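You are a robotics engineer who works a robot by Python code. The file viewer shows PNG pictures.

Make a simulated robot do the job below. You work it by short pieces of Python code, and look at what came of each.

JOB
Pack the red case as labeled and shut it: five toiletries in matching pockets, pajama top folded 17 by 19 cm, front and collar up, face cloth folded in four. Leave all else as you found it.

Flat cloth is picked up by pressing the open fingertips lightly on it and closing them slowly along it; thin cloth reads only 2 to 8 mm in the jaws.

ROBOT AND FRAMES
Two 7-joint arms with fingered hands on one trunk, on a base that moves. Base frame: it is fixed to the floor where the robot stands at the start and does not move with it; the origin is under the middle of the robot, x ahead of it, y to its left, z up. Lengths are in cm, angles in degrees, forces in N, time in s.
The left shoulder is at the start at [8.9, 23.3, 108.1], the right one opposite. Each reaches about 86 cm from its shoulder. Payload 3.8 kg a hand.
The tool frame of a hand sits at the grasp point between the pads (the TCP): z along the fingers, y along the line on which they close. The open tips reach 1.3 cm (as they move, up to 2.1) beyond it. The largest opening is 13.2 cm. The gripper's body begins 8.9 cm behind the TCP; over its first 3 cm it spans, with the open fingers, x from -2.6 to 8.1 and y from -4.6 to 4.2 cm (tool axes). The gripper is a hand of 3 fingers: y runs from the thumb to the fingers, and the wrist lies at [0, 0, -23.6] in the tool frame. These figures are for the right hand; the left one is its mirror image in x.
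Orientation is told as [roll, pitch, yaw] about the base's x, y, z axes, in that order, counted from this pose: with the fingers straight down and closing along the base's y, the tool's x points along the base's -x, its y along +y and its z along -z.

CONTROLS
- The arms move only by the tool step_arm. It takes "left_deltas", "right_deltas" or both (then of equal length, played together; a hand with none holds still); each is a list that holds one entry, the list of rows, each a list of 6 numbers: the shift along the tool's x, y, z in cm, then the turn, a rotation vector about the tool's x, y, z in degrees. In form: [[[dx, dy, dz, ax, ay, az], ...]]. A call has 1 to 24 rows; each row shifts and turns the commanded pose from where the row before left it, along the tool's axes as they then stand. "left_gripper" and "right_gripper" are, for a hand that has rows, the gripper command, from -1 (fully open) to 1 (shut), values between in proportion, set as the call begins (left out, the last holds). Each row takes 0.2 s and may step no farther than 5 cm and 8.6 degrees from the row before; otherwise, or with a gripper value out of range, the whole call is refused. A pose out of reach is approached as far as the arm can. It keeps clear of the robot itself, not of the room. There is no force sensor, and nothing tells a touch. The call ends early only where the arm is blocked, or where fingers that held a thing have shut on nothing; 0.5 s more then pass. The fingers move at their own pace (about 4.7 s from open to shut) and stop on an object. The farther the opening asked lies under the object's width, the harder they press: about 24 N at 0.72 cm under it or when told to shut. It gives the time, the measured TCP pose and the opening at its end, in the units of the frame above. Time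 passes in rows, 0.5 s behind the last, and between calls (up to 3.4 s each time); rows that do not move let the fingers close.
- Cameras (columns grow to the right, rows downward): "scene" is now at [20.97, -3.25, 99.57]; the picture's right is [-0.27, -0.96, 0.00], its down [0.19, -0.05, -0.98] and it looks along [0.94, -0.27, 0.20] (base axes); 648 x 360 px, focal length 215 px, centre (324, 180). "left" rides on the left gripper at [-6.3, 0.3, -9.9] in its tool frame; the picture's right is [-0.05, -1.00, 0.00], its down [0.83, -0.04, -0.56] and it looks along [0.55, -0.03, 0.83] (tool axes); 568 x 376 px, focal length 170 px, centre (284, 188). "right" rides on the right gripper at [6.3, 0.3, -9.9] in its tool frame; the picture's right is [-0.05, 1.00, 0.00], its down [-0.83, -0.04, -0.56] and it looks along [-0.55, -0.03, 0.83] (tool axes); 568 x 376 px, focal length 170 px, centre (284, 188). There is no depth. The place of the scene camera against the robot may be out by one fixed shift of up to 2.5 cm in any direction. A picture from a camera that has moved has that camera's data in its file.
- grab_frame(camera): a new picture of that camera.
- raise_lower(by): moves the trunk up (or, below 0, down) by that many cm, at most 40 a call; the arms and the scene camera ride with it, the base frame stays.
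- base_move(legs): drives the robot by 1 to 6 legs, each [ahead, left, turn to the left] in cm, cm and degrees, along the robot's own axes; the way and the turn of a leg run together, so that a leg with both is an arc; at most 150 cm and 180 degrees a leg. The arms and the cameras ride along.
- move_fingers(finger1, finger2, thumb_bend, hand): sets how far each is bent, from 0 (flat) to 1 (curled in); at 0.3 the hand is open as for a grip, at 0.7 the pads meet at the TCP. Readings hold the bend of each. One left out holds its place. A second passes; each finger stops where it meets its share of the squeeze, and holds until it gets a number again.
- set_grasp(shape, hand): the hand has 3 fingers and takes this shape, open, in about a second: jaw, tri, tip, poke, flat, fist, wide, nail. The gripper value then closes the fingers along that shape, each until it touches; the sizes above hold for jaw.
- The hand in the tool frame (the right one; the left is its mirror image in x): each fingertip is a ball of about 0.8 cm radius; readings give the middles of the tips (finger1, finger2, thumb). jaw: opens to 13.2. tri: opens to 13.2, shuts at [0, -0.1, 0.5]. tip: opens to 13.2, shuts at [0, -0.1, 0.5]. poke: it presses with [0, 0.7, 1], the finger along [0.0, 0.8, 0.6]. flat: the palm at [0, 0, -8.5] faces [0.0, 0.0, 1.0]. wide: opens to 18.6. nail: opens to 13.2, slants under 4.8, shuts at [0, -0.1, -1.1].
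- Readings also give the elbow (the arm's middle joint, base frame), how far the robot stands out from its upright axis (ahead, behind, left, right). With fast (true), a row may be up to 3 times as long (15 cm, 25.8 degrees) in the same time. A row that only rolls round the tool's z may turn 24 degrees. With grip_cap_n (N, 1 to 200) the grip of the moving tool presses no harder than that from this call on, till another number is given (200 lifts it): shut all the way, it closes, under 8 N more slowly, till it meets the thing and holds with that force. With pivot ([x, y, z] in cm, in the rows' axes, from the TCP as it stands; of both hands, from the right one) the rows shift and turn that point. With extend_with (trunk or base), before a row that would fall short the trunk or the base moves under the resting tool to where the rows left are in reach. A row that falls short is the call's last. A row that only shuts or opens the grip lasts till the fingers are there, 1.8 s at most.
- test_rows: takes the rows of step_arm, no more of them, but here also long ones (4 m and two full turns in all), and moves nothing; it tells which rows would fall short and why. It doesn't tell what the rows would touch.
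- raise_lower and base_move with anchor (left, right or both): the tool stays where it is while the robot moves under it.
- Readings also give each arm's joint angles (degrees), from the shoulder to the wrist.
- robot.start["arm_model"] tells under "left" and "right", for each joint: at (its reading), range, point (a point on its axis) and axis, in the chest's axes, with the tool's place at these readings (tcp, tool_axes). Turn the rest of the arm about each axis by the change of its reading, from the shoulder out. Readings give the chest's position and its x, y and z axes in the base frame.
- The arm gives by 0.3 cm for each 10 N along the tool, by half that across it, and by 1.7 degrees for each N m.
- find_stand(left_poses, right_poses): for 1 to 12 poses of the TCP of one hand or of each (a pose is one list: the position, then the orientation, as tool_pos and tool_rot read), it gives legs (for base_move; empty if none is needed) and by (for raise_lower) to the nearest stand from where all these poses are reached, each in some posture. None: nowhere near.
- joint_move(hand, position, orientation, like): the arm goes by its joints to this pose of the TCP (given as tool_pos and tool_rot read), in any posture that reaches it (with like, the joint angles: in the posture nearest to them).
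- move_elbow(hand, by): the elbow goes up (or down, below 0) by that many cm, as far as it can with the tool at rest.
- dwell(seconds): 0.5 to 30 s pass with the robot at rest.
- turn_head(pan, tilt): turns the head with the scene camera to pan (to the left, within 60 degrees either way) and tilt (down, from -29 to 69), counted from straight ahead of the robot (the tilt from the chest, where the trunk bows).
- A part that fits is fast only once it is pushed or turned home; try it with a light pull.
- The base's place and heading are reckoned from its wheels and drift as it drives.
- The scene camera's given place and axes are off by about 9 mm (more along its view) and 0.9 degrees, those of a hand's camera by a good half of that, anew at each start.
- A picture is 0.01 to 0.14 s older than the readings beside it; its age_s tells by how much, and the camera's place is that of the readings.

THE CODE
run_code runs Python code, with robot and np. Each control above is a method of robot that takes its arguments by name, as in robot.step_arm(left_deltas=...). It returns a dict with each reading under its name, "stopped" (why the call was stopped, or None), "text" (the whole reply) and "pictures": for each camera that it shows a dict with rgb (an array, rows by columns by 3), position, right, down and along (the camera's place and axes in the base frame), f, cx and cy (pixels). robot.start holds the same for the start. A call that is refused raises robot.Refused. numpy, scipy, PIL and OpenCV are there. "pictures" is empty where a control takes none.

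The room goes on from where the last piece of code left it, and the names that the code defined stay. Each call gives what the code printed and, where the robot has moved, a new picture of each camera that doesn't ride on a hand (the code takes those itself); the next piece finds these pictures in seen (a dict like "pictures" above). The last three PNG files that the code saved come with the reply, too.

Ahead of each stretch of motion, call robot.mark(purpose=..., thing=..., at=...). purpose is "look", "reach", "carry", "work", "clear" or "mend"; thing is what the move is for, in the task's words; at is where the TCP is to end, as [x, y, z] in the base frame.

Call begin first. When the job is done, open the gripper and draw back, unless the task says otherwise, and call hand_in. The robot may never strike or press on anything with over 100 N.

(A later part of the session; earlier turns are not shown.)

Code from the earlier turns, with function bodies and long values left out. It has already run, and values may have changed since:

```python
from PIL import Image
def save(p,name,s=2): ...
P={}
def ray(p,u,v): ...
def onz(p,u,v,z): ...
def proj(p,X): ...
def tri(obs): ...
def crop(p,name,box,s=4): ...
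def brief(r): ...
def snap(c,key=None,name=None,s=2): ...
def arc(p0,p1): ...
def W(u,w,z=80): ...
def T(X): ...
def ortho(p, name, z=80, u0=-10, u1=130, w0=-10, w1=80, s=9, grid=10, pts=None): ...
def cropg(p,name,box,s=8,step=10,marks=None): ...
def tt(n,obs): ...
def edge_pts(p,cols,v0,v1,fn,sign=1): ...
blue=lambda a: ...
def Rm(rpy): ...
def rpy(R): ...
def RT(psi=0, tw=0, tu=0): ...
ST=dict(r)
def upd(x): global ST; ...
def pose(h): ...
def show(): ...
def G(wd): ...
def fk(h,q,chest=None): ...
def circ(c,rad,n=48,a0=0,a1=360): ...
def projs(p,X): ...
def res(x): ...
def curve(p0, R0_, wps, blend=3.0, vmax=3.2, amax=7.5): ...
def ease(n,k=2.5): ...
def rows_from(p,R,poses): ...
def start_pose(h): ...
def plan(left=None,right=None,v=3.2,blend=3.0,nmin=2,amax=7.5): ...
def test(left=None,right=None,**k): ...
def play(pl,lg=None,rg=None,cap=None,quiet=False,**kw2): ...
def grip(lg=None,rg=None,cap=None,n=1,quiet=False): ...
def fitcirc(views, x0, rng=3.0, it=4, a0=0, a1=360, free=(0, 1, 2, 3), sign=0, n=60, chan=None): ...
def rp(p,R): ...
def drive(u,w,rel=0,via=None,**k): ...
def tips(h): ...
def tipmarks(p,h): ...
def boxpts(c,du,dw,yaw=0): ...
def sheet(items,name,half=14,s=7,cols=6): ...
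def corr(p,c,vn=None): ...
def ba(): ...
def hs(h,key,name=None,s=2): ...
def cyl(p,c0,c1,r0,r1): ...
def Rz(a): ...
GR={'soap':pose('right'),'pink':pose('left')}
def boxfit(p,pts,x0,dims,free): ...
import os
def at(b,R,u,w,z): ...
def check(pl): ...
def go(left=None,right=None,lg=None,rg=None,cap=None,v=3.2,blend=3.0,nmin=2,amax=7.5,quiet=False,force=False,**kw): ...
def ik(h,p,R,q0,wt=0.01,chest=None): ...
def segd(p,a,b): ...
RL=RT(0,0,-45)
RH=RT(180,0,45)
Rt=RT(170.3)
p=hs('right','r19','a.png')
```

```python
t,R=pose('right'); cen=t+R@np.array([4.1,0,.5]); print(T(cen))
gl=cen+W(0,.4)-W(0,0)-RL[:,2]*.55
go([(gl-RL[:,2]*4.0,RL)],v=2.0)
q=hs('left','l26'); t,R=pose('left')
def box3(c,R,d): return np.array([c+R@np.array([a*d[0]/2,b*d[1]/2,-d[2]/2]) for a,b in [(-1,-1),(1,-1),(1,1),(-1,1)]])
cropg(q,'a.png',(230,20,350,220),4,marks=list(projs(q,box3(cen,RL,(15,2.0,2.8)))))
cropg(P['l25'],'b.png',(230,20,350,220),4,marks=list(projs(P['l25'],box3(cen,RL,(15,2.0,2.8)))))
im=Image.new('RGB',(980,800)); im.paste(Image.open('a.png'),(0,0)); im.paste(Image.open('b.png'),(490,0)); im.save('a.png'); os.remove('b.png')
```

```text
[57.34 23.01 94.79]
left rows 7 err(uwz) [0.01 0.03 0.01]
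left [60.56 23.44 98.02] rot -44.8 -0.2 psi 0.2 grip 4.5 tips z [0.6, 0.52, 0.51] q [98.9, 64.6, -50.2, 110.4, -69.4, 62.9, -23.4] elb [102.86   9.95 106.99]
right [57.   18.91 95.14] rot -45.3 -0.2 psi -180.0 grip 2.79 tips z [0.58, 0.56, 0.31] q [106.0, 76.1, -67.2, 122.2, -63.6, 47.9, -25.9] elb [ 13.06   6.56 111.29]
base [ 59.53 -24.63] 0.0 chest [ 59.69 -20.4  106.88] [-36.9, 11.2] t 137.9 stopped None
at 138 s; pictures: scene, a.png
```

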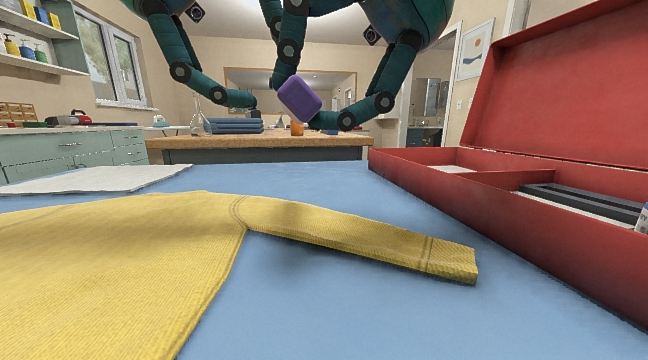

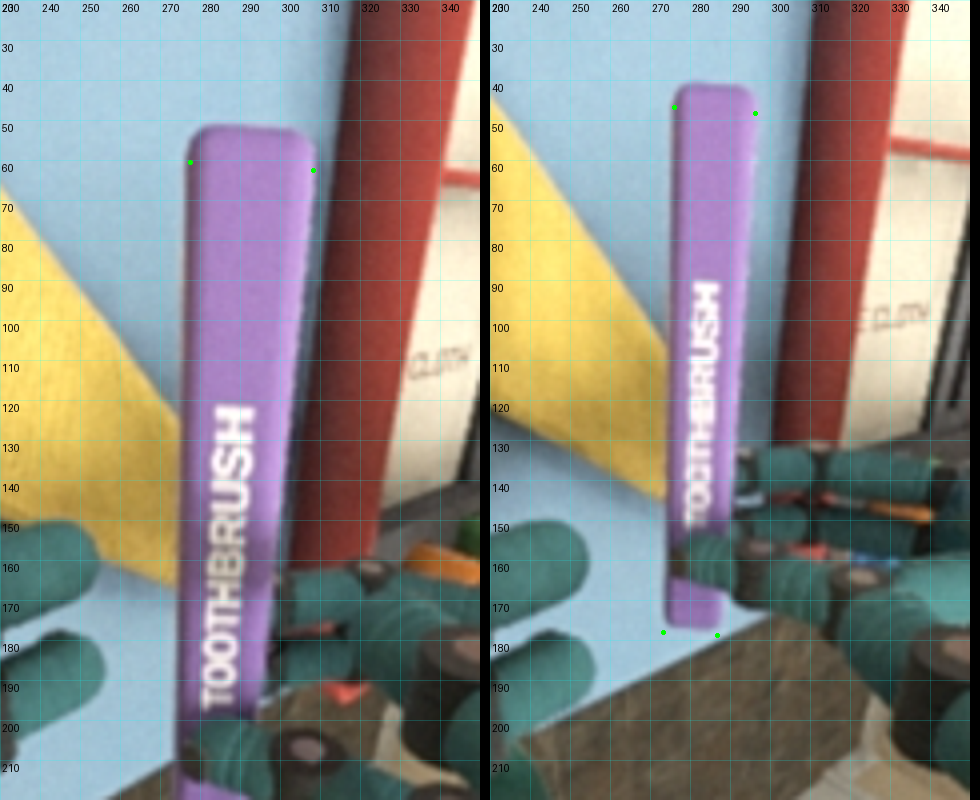

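```python
gl=cen+W(0,.6)-W(0,0)-RL[:,2]*.5
go([(gl,RL)],lg=3.6,v=1.3,quiet=True)
grip(lg=0,cap=12,n=4); print(ST['left_fingertips'])
hs('left','l27','a.png'); hs('right','r20','b.png')
```

```text
left [57.78 23.6  95.13] rot -45.3 0.0 psi 0.2 grip 1.77 tips z [0.59, 0.53, 0.39] q [98.6, 60.5, -54.2, 109.8, -73.8, 58.9, -21.7] elb [101.14  11.23 105.69]
right [57.02 18.92 95.13] rot -45.3 -0.2 psi -180.0 grip 2.82 tips z [0.58, 0.56, 0.31] q [106.0, 76.1, -67.3, 122.2, -63.7, 47.9, -25.9] elb [ 13.06   6.56 111.29]
base [ 59.53 -24.62] 0.0 chest [ 59.7  -20.4  106.89] [-36.9, 11.2] t 142.0 stopped None
[[-1.19, 1.7, 0.59], [1.22, 1.73, 0.53], [-0.1, -1.66, 0.39]]
at 142 s; pictures: scene, a.png, b.png
```

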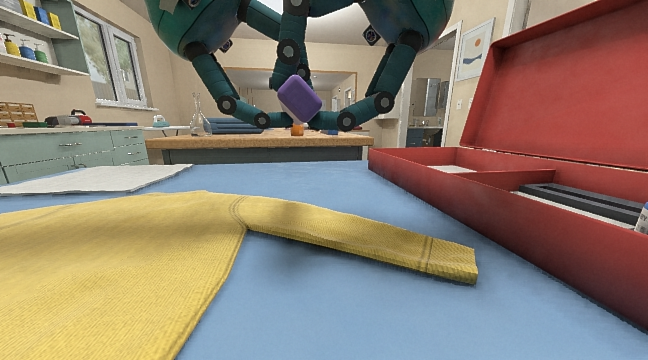

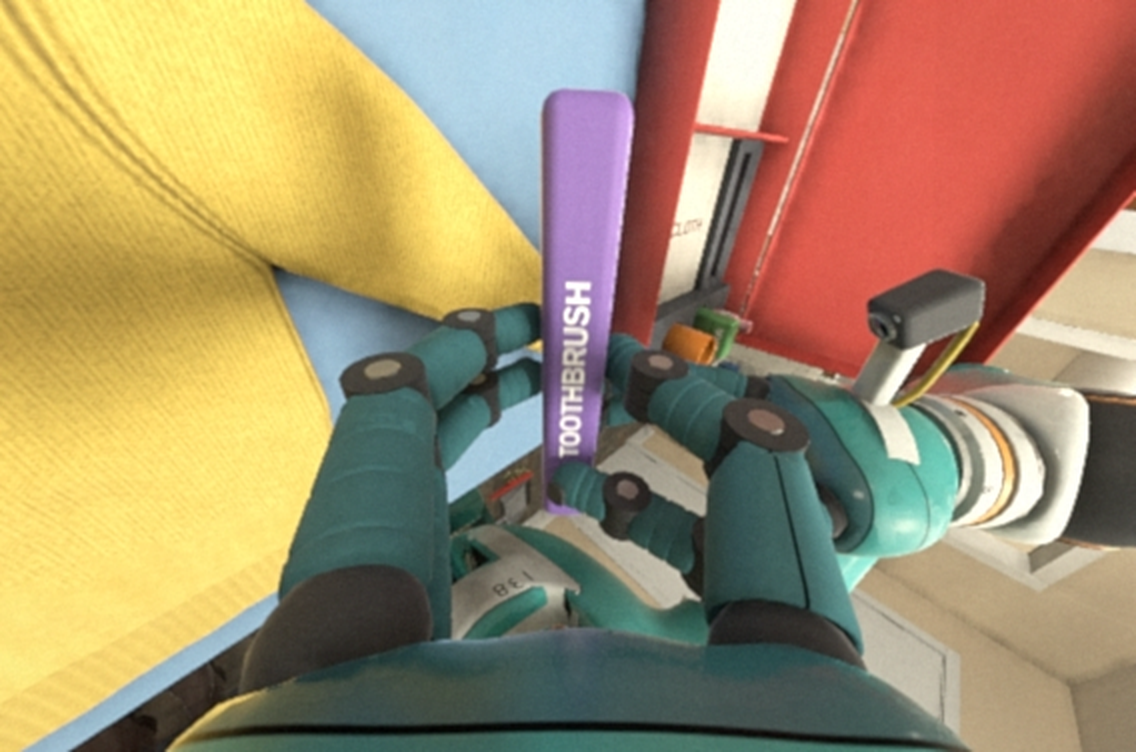

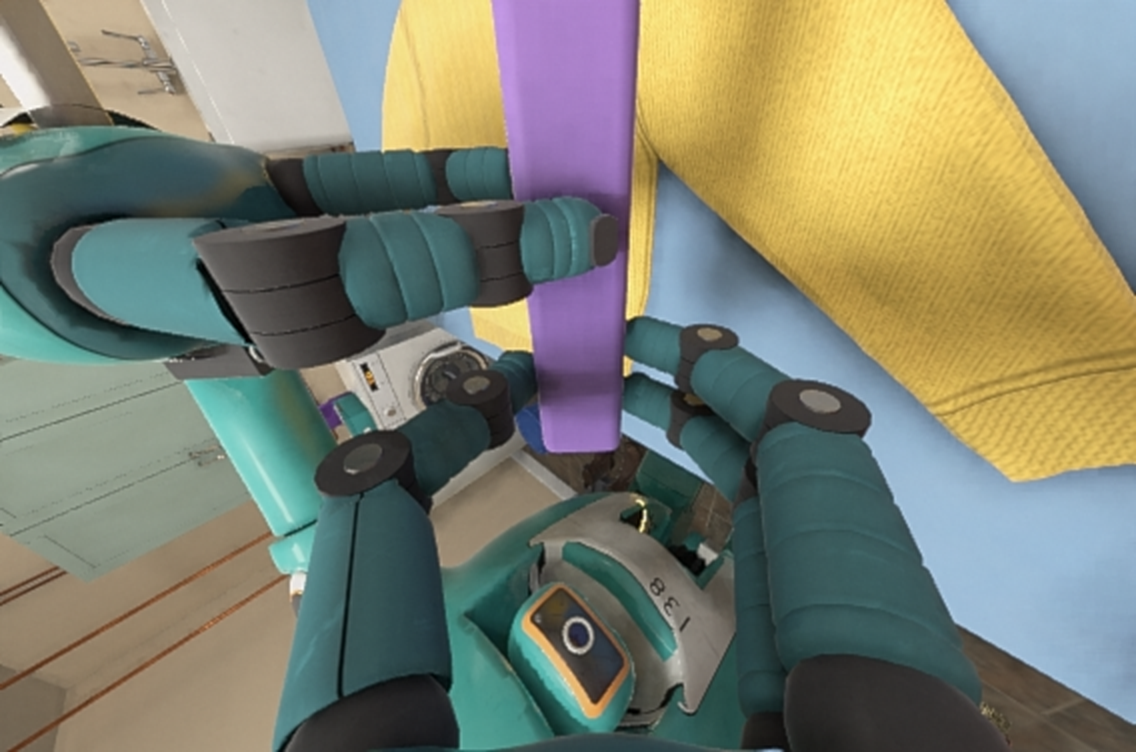

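```python
grip(rg=4.6,quiet=True)
t,R=pose('right')
go(right=[(t-R[:,2]*5,R)],v=2.2,quiet=True)
robot.mark(purpose='carry',thing='toothbrush case (toiletry)',at=W(14,22.4,83.5).tolist())
go([(W(65.5,29.4,96),RT(35))],[(W(35.5,13.4,100),RT(150))],v=3.2)
drive(50,-26,-35)
p=hs('left','l28','a.png'); ortho(p,'b.png',z=82.2,u0=2,u1=36,w0=8,w1=36,s=32,grid=1)
```

```text
left rows 10 err(uwz) [-0.04  0.01 -0.03]
right rows 10 err(uwz) [ 0.03  0.03 -0.05]
left [65.46 29.41 95.97] rot 0.2 -0.1 psi 34.9 grip 1.77 tips z [0.59, 0.53, 0.39] q [124.1, 47.3, -72.8, 84.6, -78.3, 97.8, 10.9] elb [ 91.1   14.77 115.11]
right [35.53 13.43 99.95] rot -0.2 -0.1 psi 150.4 grip 4.68 tips z [0.59, 0.58, 0.38] q [125.1, 91.5, -68.6, 126.8, -62.5, 97.7, 6.2] elb [  9.65  -0.64 118.08]
base [ 59.53 -24.63] 0.0 chest [ 59.7  -20.39 106.84] [-36.9, 11.2] t 146.8 stopped None
left [24.09 21.67 96.01] rot 0.1 -0.1 psi 0.0 grip 1.77 tips z [0.59, 0.53, 0.39] q [124.1, 47.3, -72.8, 84.7, -78.3, 97.7, 10.9] elb [ 53.5   24.38 115.1 ]
right [ 8.71 -8.47 99.98] rot -0.1 0.0 psi 115.4 grip 4.68 tips z [0.59, 0.58, 0.38] q [125.2, 91.3, -68.6, 126.8, -62.5, 97.8, 6.7] elb [ -4.64 -34.72 118.2 ]
base [ 50.15 -25.63] -34.7 chest [ 47.8  -22.46 106.84] [-36.9, 11.2] t 149.2 stopped None
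at 149 s; pictures: scene, a.png, b.png
```

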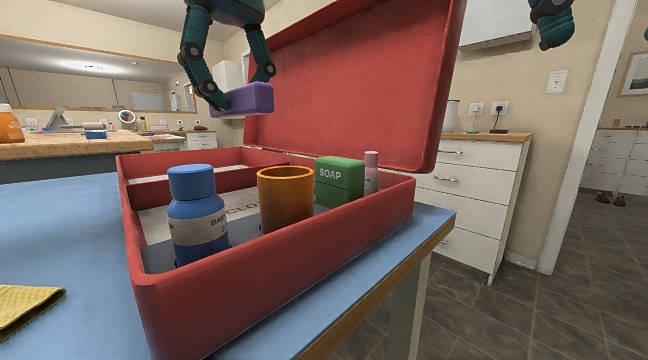

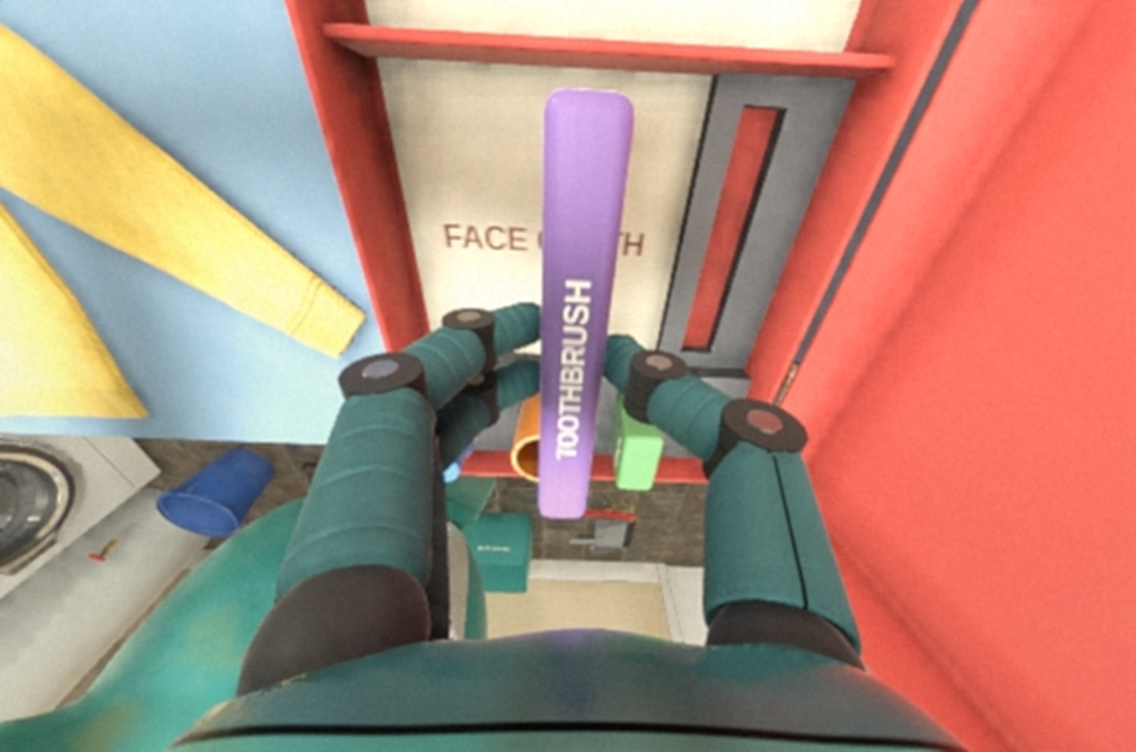

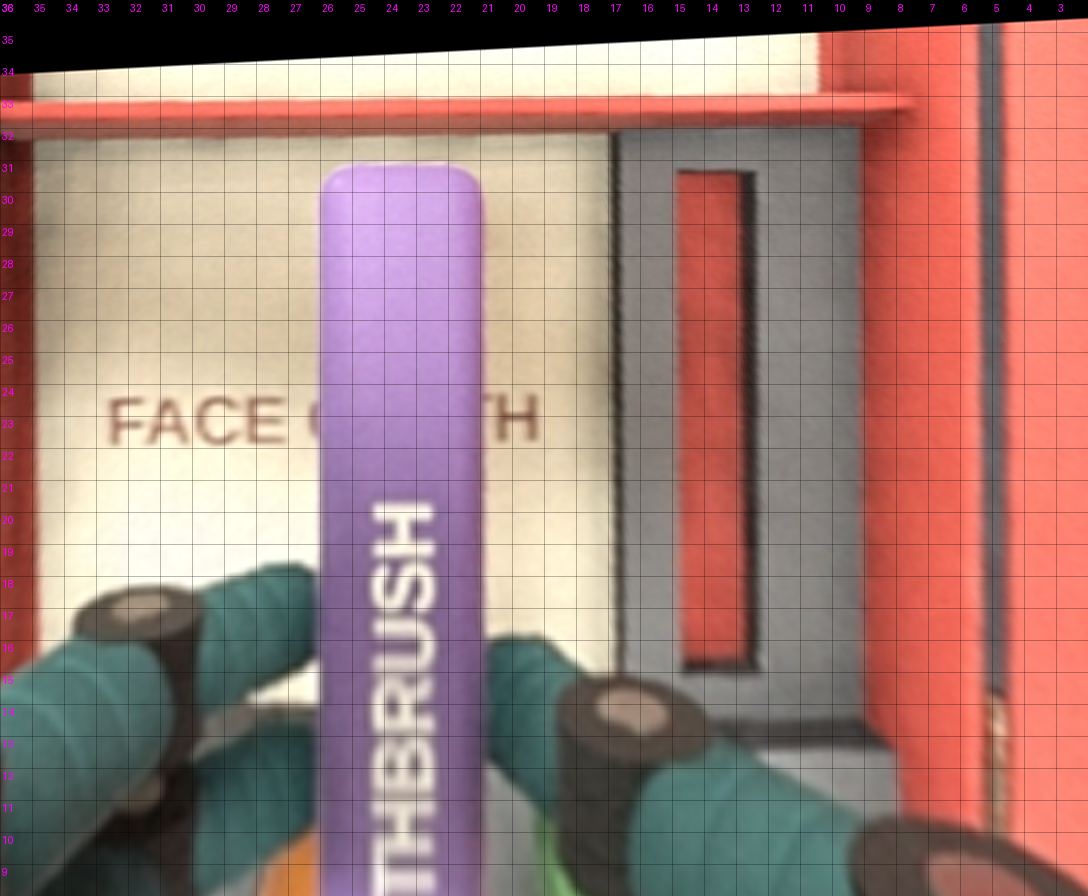

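```python
p=P['l28']; t,R=pose('left'); c=T(t)
for dz in [.5,.7,.9,1.1]:
    a=T(onz(p,294.7,44.3,c[2]+dz)); b=T(onz(p,281.2,259.5,c[2]+dz)); wd=np.linalg.norm(onz(p,272.5,60,c[2]+dz)-onz(p,316.5,62,c[2]+dz)); wd2=np.linalg.norm(onz(p,269,250,c[2]+dz)-onz(p,293.5,251,c[2]+dz))
    print(dz,(a+b)/2-c,np.linalg.norm(a-b),np.degrees(np.arctan2(a[0]-b[0],a[1]-b[1])),wd,wd2)
```

```text
0.5 [-0.08 -0.53  0.5 ] 16.074535698632193 0.36636391946364744 2.0769690591058607 2.26911600294086
0.7 [-0.07 -0.4   0.7 ] 15.75291802225494 0.36636391946362185 2.0354132732828223 2.223715760596171
0.9 [-0.06 -0.26  0.9 ] 15.4313003458777 0.36636391946364755 1.9938574874597847 2.178315518251481
1.1 [-0.05 -0.12  1.1 ] 15.109682669500476 0.36636391946364705 1.952301701636761 2.1329152759067918
at 149 s; pictures: none, as the robot has not moved
```

```python
Rs=RT(0.2)
go([(W(13.6,22.95,92),Rs),(W(13.6,22.95,86.2),Rs)],v=2.4,blend=3)
p=hs('left','l29'); t,R=pose('left')
cropg(p,'a.png',(225,20,365,280),4,marks=list(projs(p,boxpts((13.55,22.78,82.25),2.4,15.7,-.55))))
save(p,'b.png')
s=snap('scene'); cropg(s,'c.png',(170,110,370,230),5)
```

```text
left rows 10 err(uwz) [-0.02  0.04 -0.07]
left [13.58 22.99 86.13] rot 0.0 -0.1 psi 0.0 grip 1.77 tips z [0.59, 0.53, 0.39] q [119.9, 25.3, -77.9, 53.2, -85.6, 89.9, -1.4] elb [ 43.3   19.29 109.6 ]
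right [ 8.7  -8.48 99.99] rot -0.1 0.0 psi 115.4 grip 4.68 tips z [0.59, 0.58, 0.38] q [125.2, 91.3, -68.6, 126.8, -62.5, 97.8, 6.7] elb [ -4.64 -34.72 118.2 ]
base [ 50.14 -25.64] -34.7 chest [ 47.79 -22.46 106.84] [-36.9, 11.2] t 151.6 stopped None
at 152 s; pictures: scene, a.png, b.png, c.png
```

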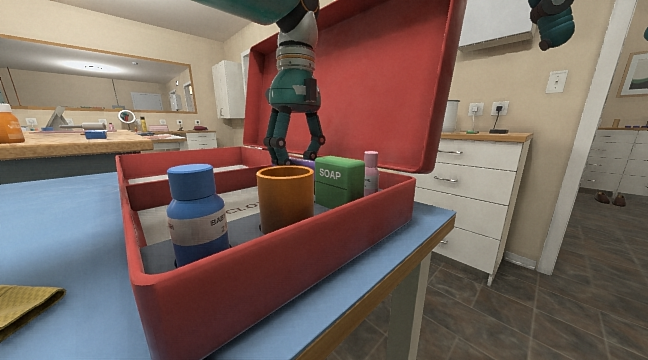

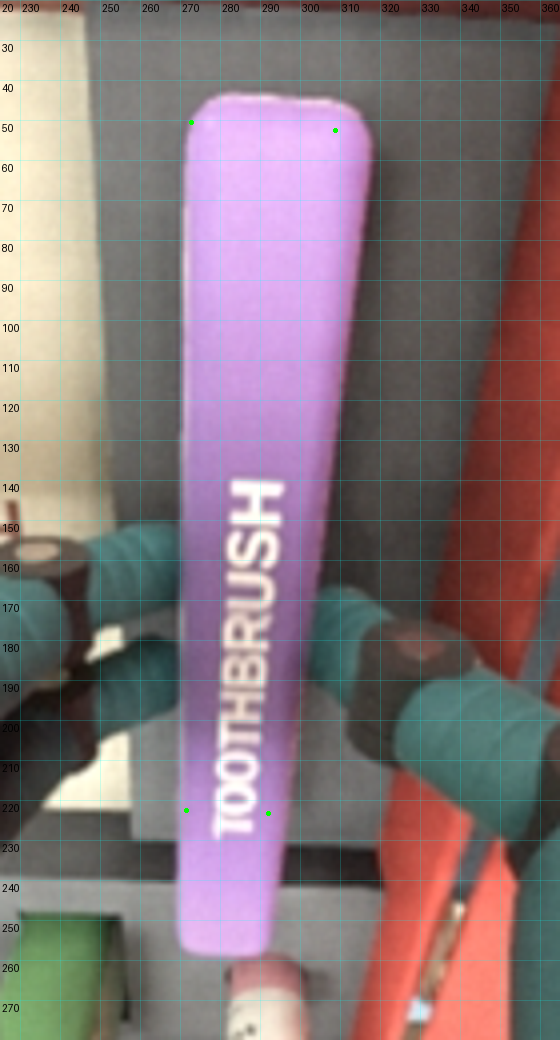

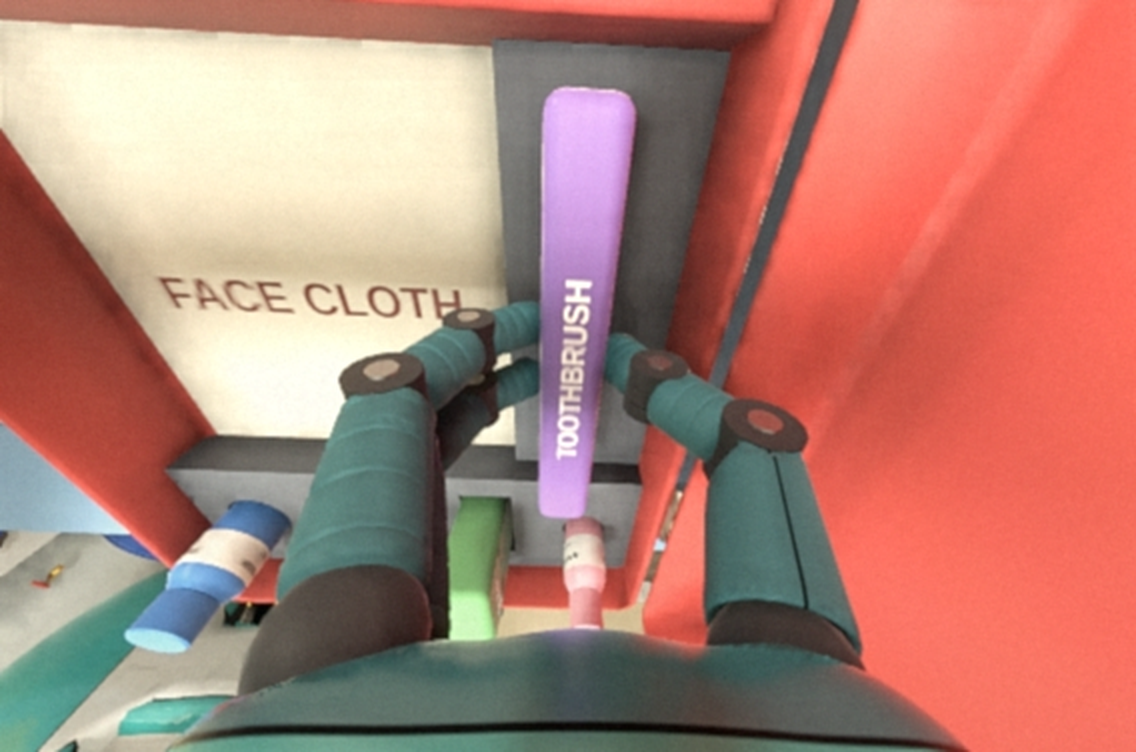

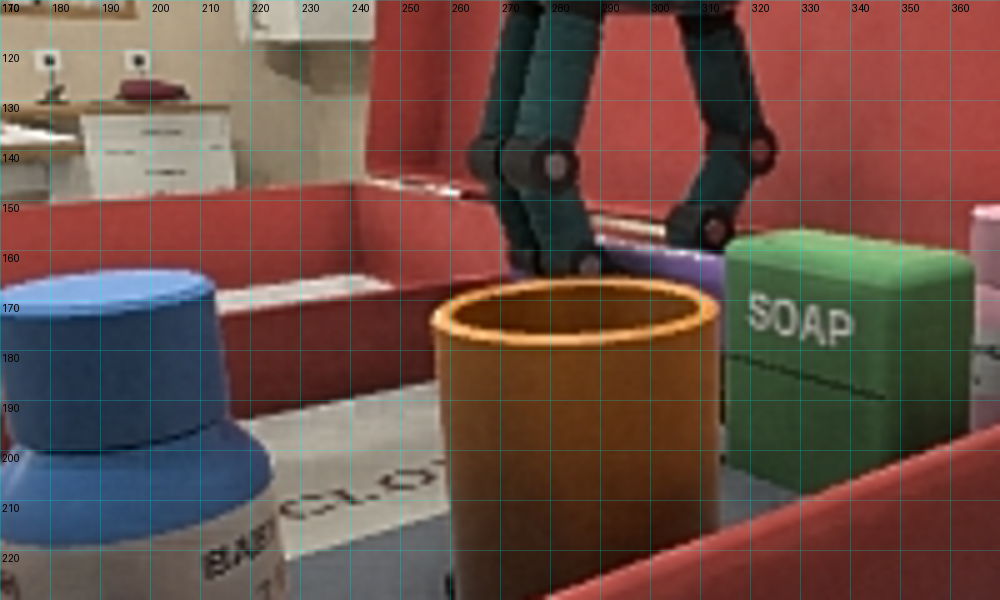

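```python
a=ortho(P['l29'],None,z=82.25,u0=6,u1=21,w0=10,w1=35,s=32,grid=1); b=ortho(P['l28'],None,z=82.25,u0=6,u1=21,w0=10,w1=35,s=32,grid=1)
im=Image.new('RGB',(970,800)); im.paste(a,(0,0)); im.paste(b,(490,0)); im.save('a.png')
```

```text
at 152 s; pictures: a.png
```

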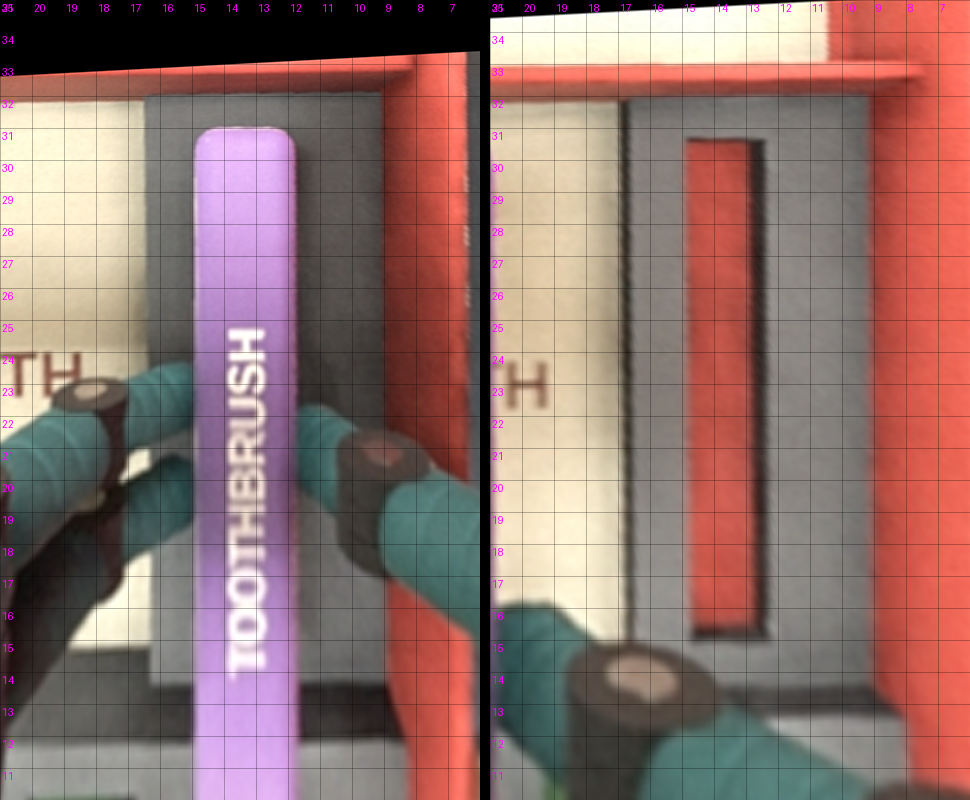

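```python
Rs=RT(0.2,0,-3)
go([(W(13.43,23.0,85.0),Rs),(W(13.43,23.0,83.8),Rs)],v=.8,blend=.2)
p=hs('left','l30','a.png'); print(ST['left_fingertips'])
```

```text
left rows 6 err(uwz) [ 0.06 -0.02  0.12]
left [13.49 22.98 83.92] rot -3.1 0.2 psi 0.5 grip 1.67 tips z [0.59, 0.53, 0.39] q [117.1, 27.5, -77.7, 58.0, -87.0, 85.2, 0.9] elb [ 44.48  20.31 108.31]
right [  8.74  -8.48 100.  ] rot -0.1 0.0 psi 115.4 grip 4.68 tips z [0.59, 0.58, 0.38] q [125.2, 91.3, -68.6, 126.8, -62.5, 97.8, 6.7] elb [ -4.64 -34.72 118.2 ]
base [ 50.14 -25.64] -34.7 chest [ 47.83 -22.47 106.85] [-36.9, 11.2] t 153.0 stopped None
[[-1.19, 1.7, 0.59], [1.22, 1.73, 0.53], [-0.1, -1.66, 0.39]]
at 153 s; pictures: scene, a.png
```

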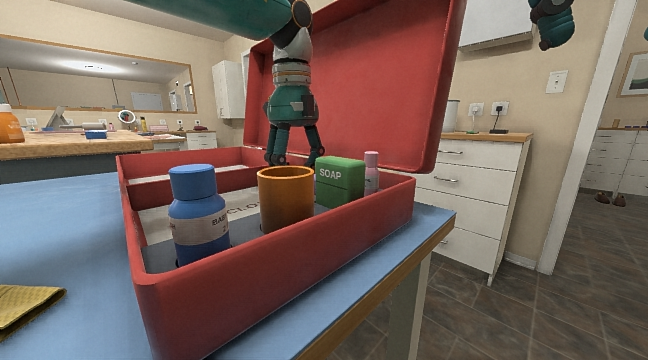

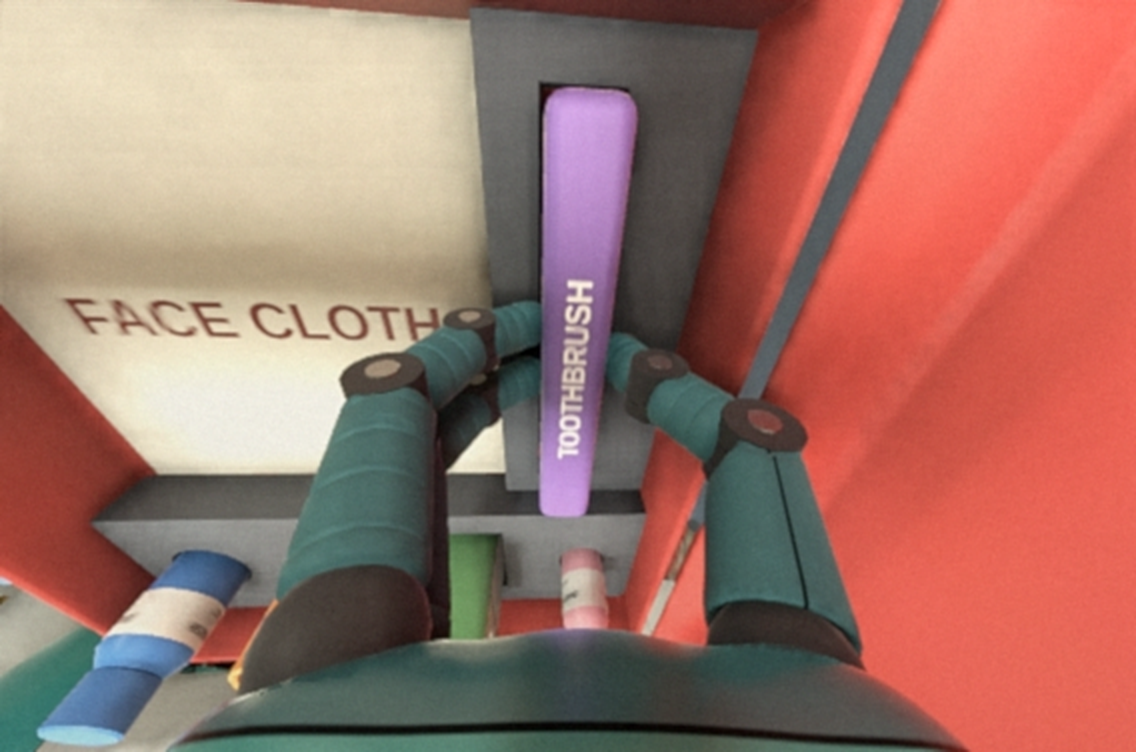

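```python
robot.mark(purpose='clear',thing='toothbrush case (toiletry)',at=W(15,23,93).tolist())
go([(W(13.75,23.0,83.9),Rs)],lg=2.7,nmin=3,quiet=True)
p=hs('left','l31','a.png')
go([(W(13.8,23.0,87),Rs),(W(17,23,95),RT(0))],v=2.2,blend=1.5)
p=hs('left','l32','b.png')
```

```text
left rows 8 err(uwz) [-0.01  0.02 -0.03]
left [16.99 23.02 94.97] rot -0.3 0.0 psi 0.0 grip 2.76 tips z [0.51, 0.56, 0.35] q [125.7, 33.9, -74.3, 62.7, -81.5, 97.3, 2.0] elb [ 46.65  21.09 114.19]
right [ 8.7  -8.48 99.99] rot -0.1 0.0 psi 115.4 grip 4.68 tips z [0.59, 0.58, 0.38] q [125.2, 91.3, -68.6, 126.8, -62.5, 97.8, 6.7] elb [ -4.64 -34.72 118.2 ]
base [ 50.14 -25.64] -34.7 chest [ 47.8  -22.45 106.84] [-36.9, 11.2] t 156.0 stopped None
at 156 s; pictures: scene, a.png, b.png
```

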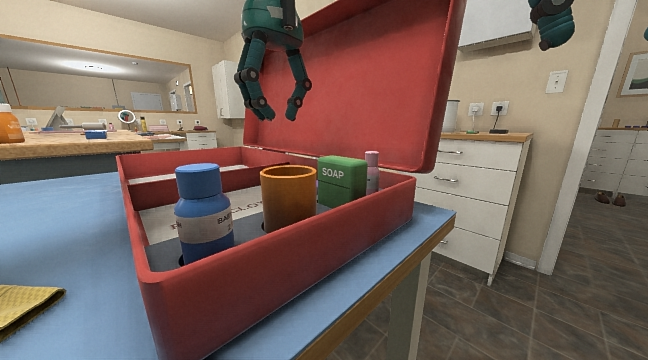

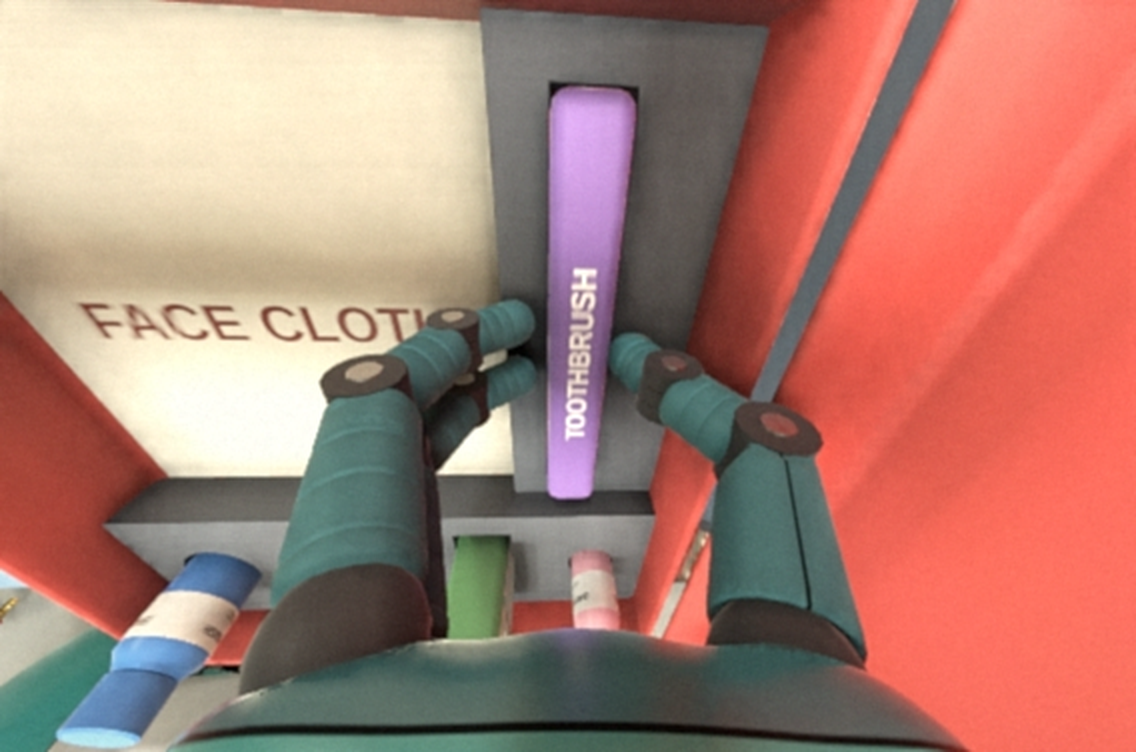

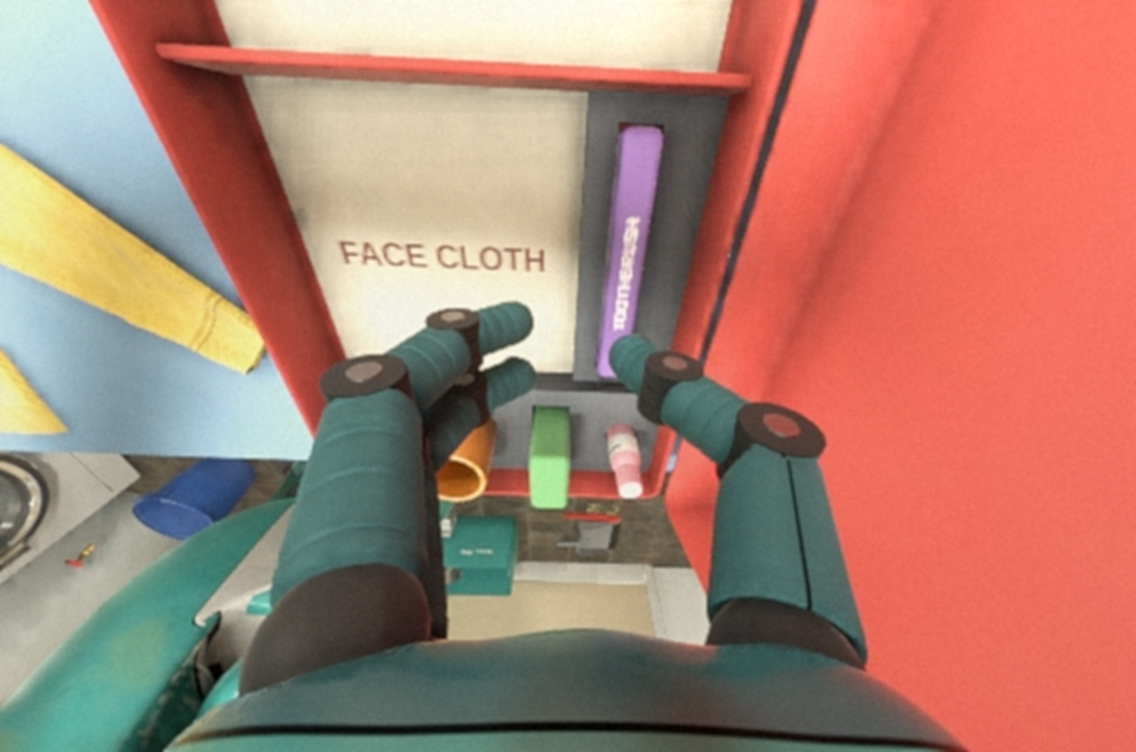

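```python
robot.mark(purpose='reach',thing='pajama top',at=W(100,31,86).tolist())
drive(79,-27.5,0)
upd(robot.turn_head(pan=0,tilt=24))
p=hs('left','l33'); q=hs('right','r21')
ortho(p,'a.png',z=80.7,u0=35,u1=125,w0=-2,w1=50,s=14,grid=5); ortho(q,'b.png',z=80.7,u0=35,u1=125,w0=-2,w1=50,s=14,grid=5)
```

```text
left [79.91 31.69 94.95] rot -0.3 0.0 psi 34.9 grip 2.76 tips z [0.51, 0.56, 0.35] q [125.7, 33.8, -74.4, 62.7, -81.5, 97.3, 2.0] elb [103.08  13.19 114.19]
right [55.14 10.59 99.99] rot -0.1 0.0 psi 150.3 grip 4.68 tips z [0.59, 0.58, 0.38] q [125.2, 91.3, -68.6, 126.8, -62.5, 97.8, 6.7] elb [ 29.12  -3.28 118.2 ]
base [ 79.33 -27.25] -0.1 chest [ 79.2  -23.24 106.82] [-36.9, 11.2] t 159.3 stopped None
at 160 s; pictures: scene, a.png, b.png
```

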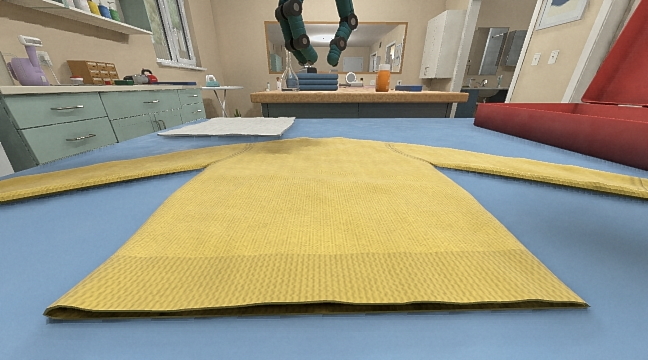

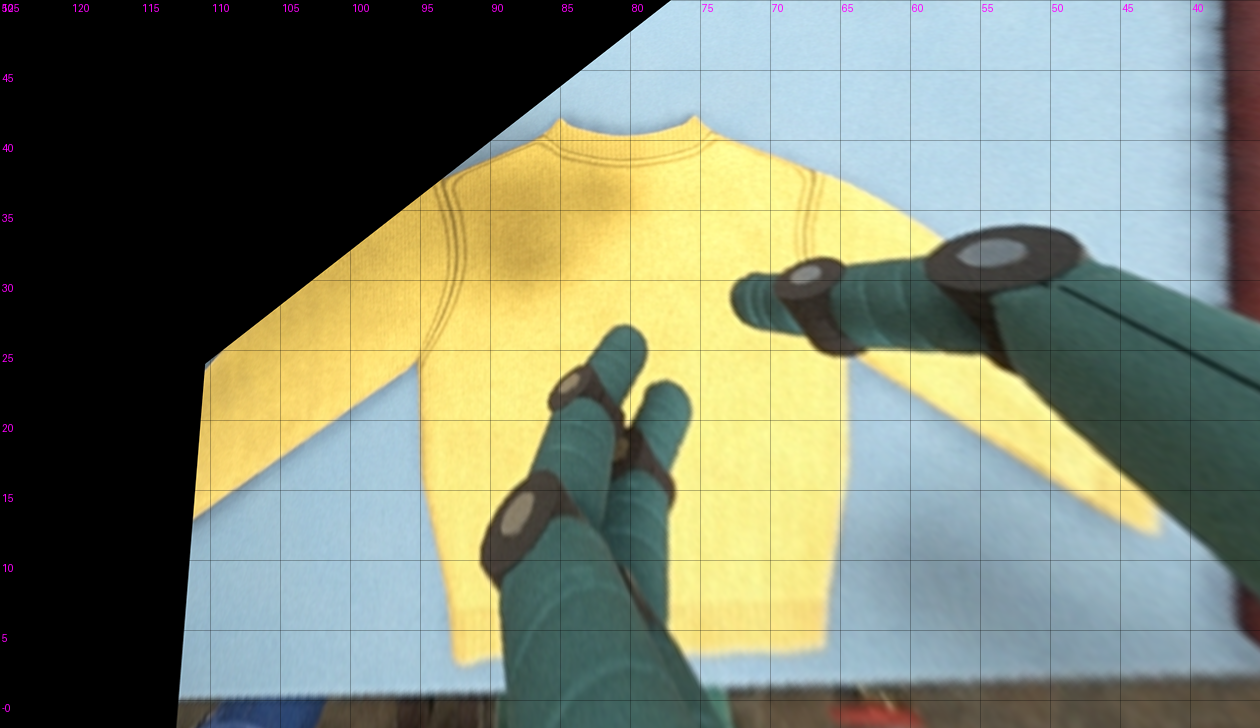

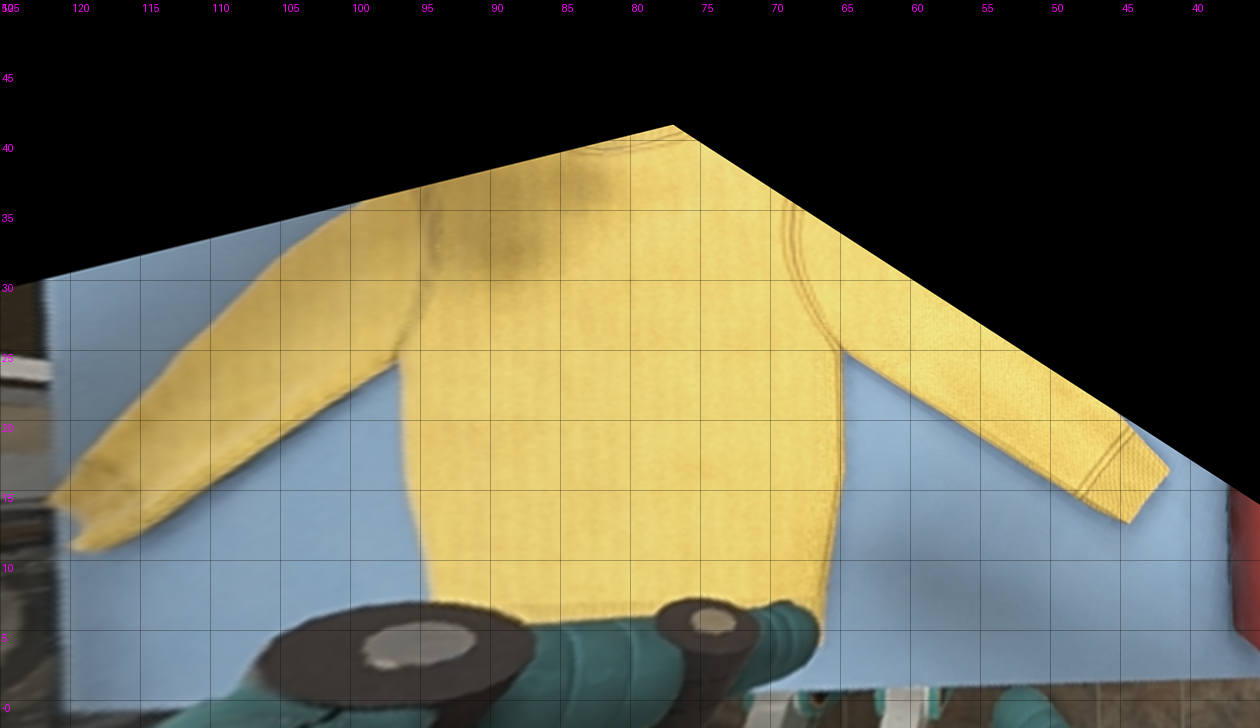

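```python
go([(W(101.2,29.45,86),RT(20))],lg=5.0,v=3.2)
p=hs('left','l34','a.png'); ortho(p,'b.png',z=80.7,u0=80,u1=120,w0=10,w1=45,s=24,grid=2)
```

```text
left rows 10 err(uwz) [ 0.03  0.03 -0.02]
left [101.23  29.48  85.98] rot -0.1 -0.2 psi 20.0 grip 5.05 tips z [0.49, 0.59, 0.34] q [108.1, 65.8, -73.3, 90.0, -85.4, 88.9, -21.3] elb [121.64   7.47 109.91]
right [55.11 10.61 99.97] rot -0.1 0.0 psi 150.2 grip 4.68 tips z [0.59, 0.58, 0.38] q [125.2, 91.3, -68.6, 126.8, -62.5, 97.8, 6.7] elb [ 29.2   -3.31 118.18]
base [ 79.35 -27.27] -0.1 chest [ 79.19 -23.23 106.82] [-36.9, 11.2] t 162.9 stopped None
at 163 s; pictures: scene, a.png, b.png
```

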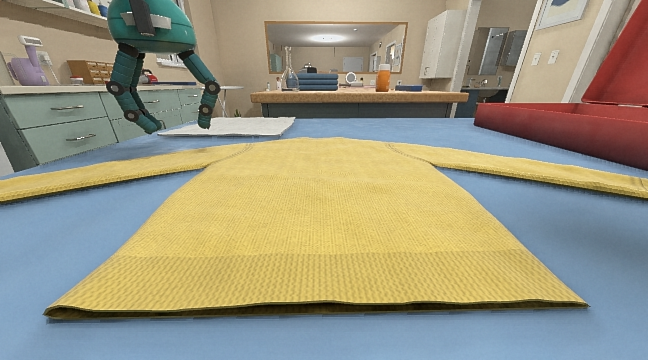

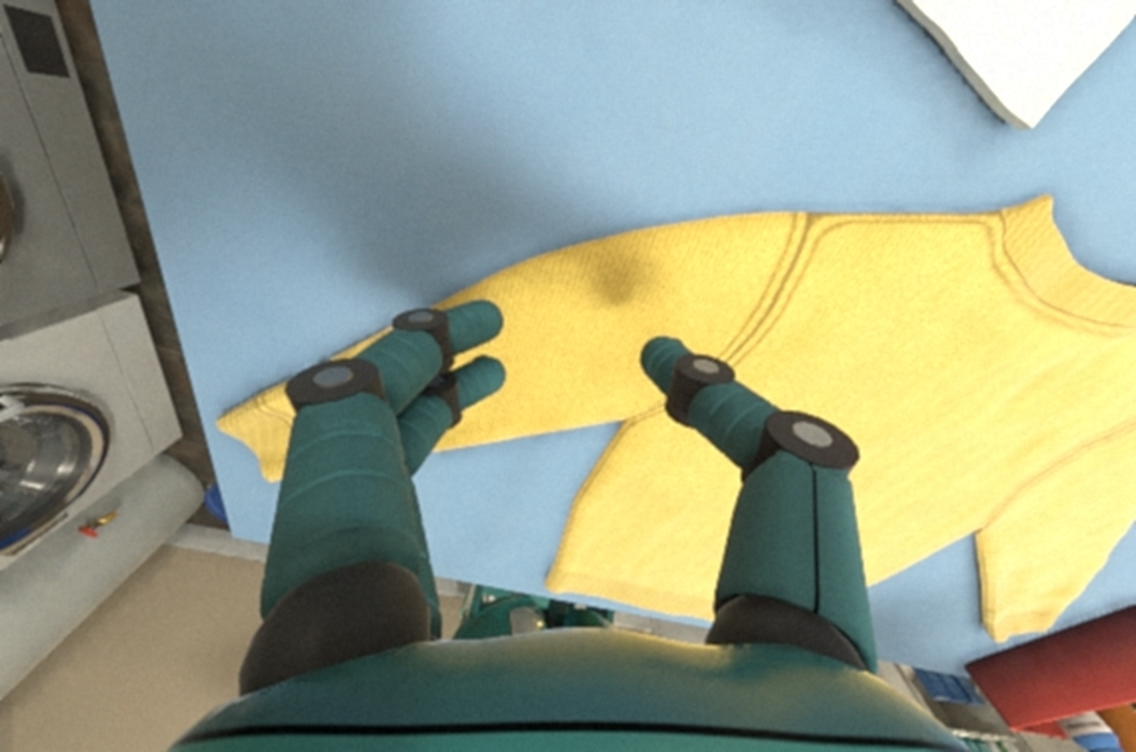

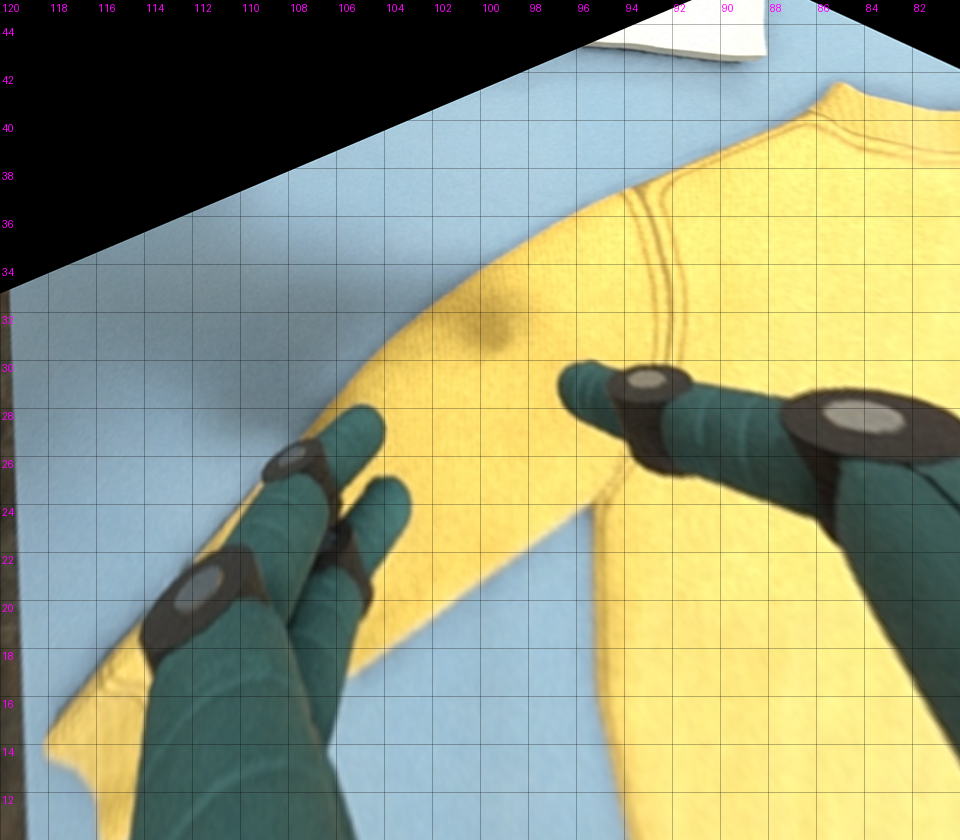

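```python
R1=RT(20)
go([(W(101.1,29.5,81.55),R1)],v=1.1)
print(ST['left_fingertips'],ST['left_bend'])
p=hs('left','l35','a.png'); s=snap('scene'); cropg(s,'b.png',(40,70,280,200),5)
```

```text
left rows 7 err(uwz) [-0.01 -0.03  0.45]
left [101.09  29.47  82.  ] rot 0.0 0.1 psi 20.0 grip 5.12 tips z [0.49, 0.56, 0.34] q [104.4, 64.2, -74.3, 89.5, -87.9, 85.2, -21.3] elb [121.41   7.74 107.99]
right [55.11 10.55 99.97] rot -0.1 0.0 psi 150.3 grip 4.68 tips z [0.59, 0.58, 0.38] q [125.2, 91.3, -68.6, 126.9, -62.5, 97.8, 6.6] elb [ 29.2   -3.31 118.18]
base [ 79.35 -27.27] -0.1 chest [ 79.14 -23.28 106.83] [-36.9, 11.2] t 164.7 stopped None
[[-1.18, 3.3, 0.49], [1.16, 3.41, 0.56], [-0.02, -3.36, 0.34]] [0.55, 0.55, 0.54]
at 165 s; pictures: scene, a.png, b.png
```

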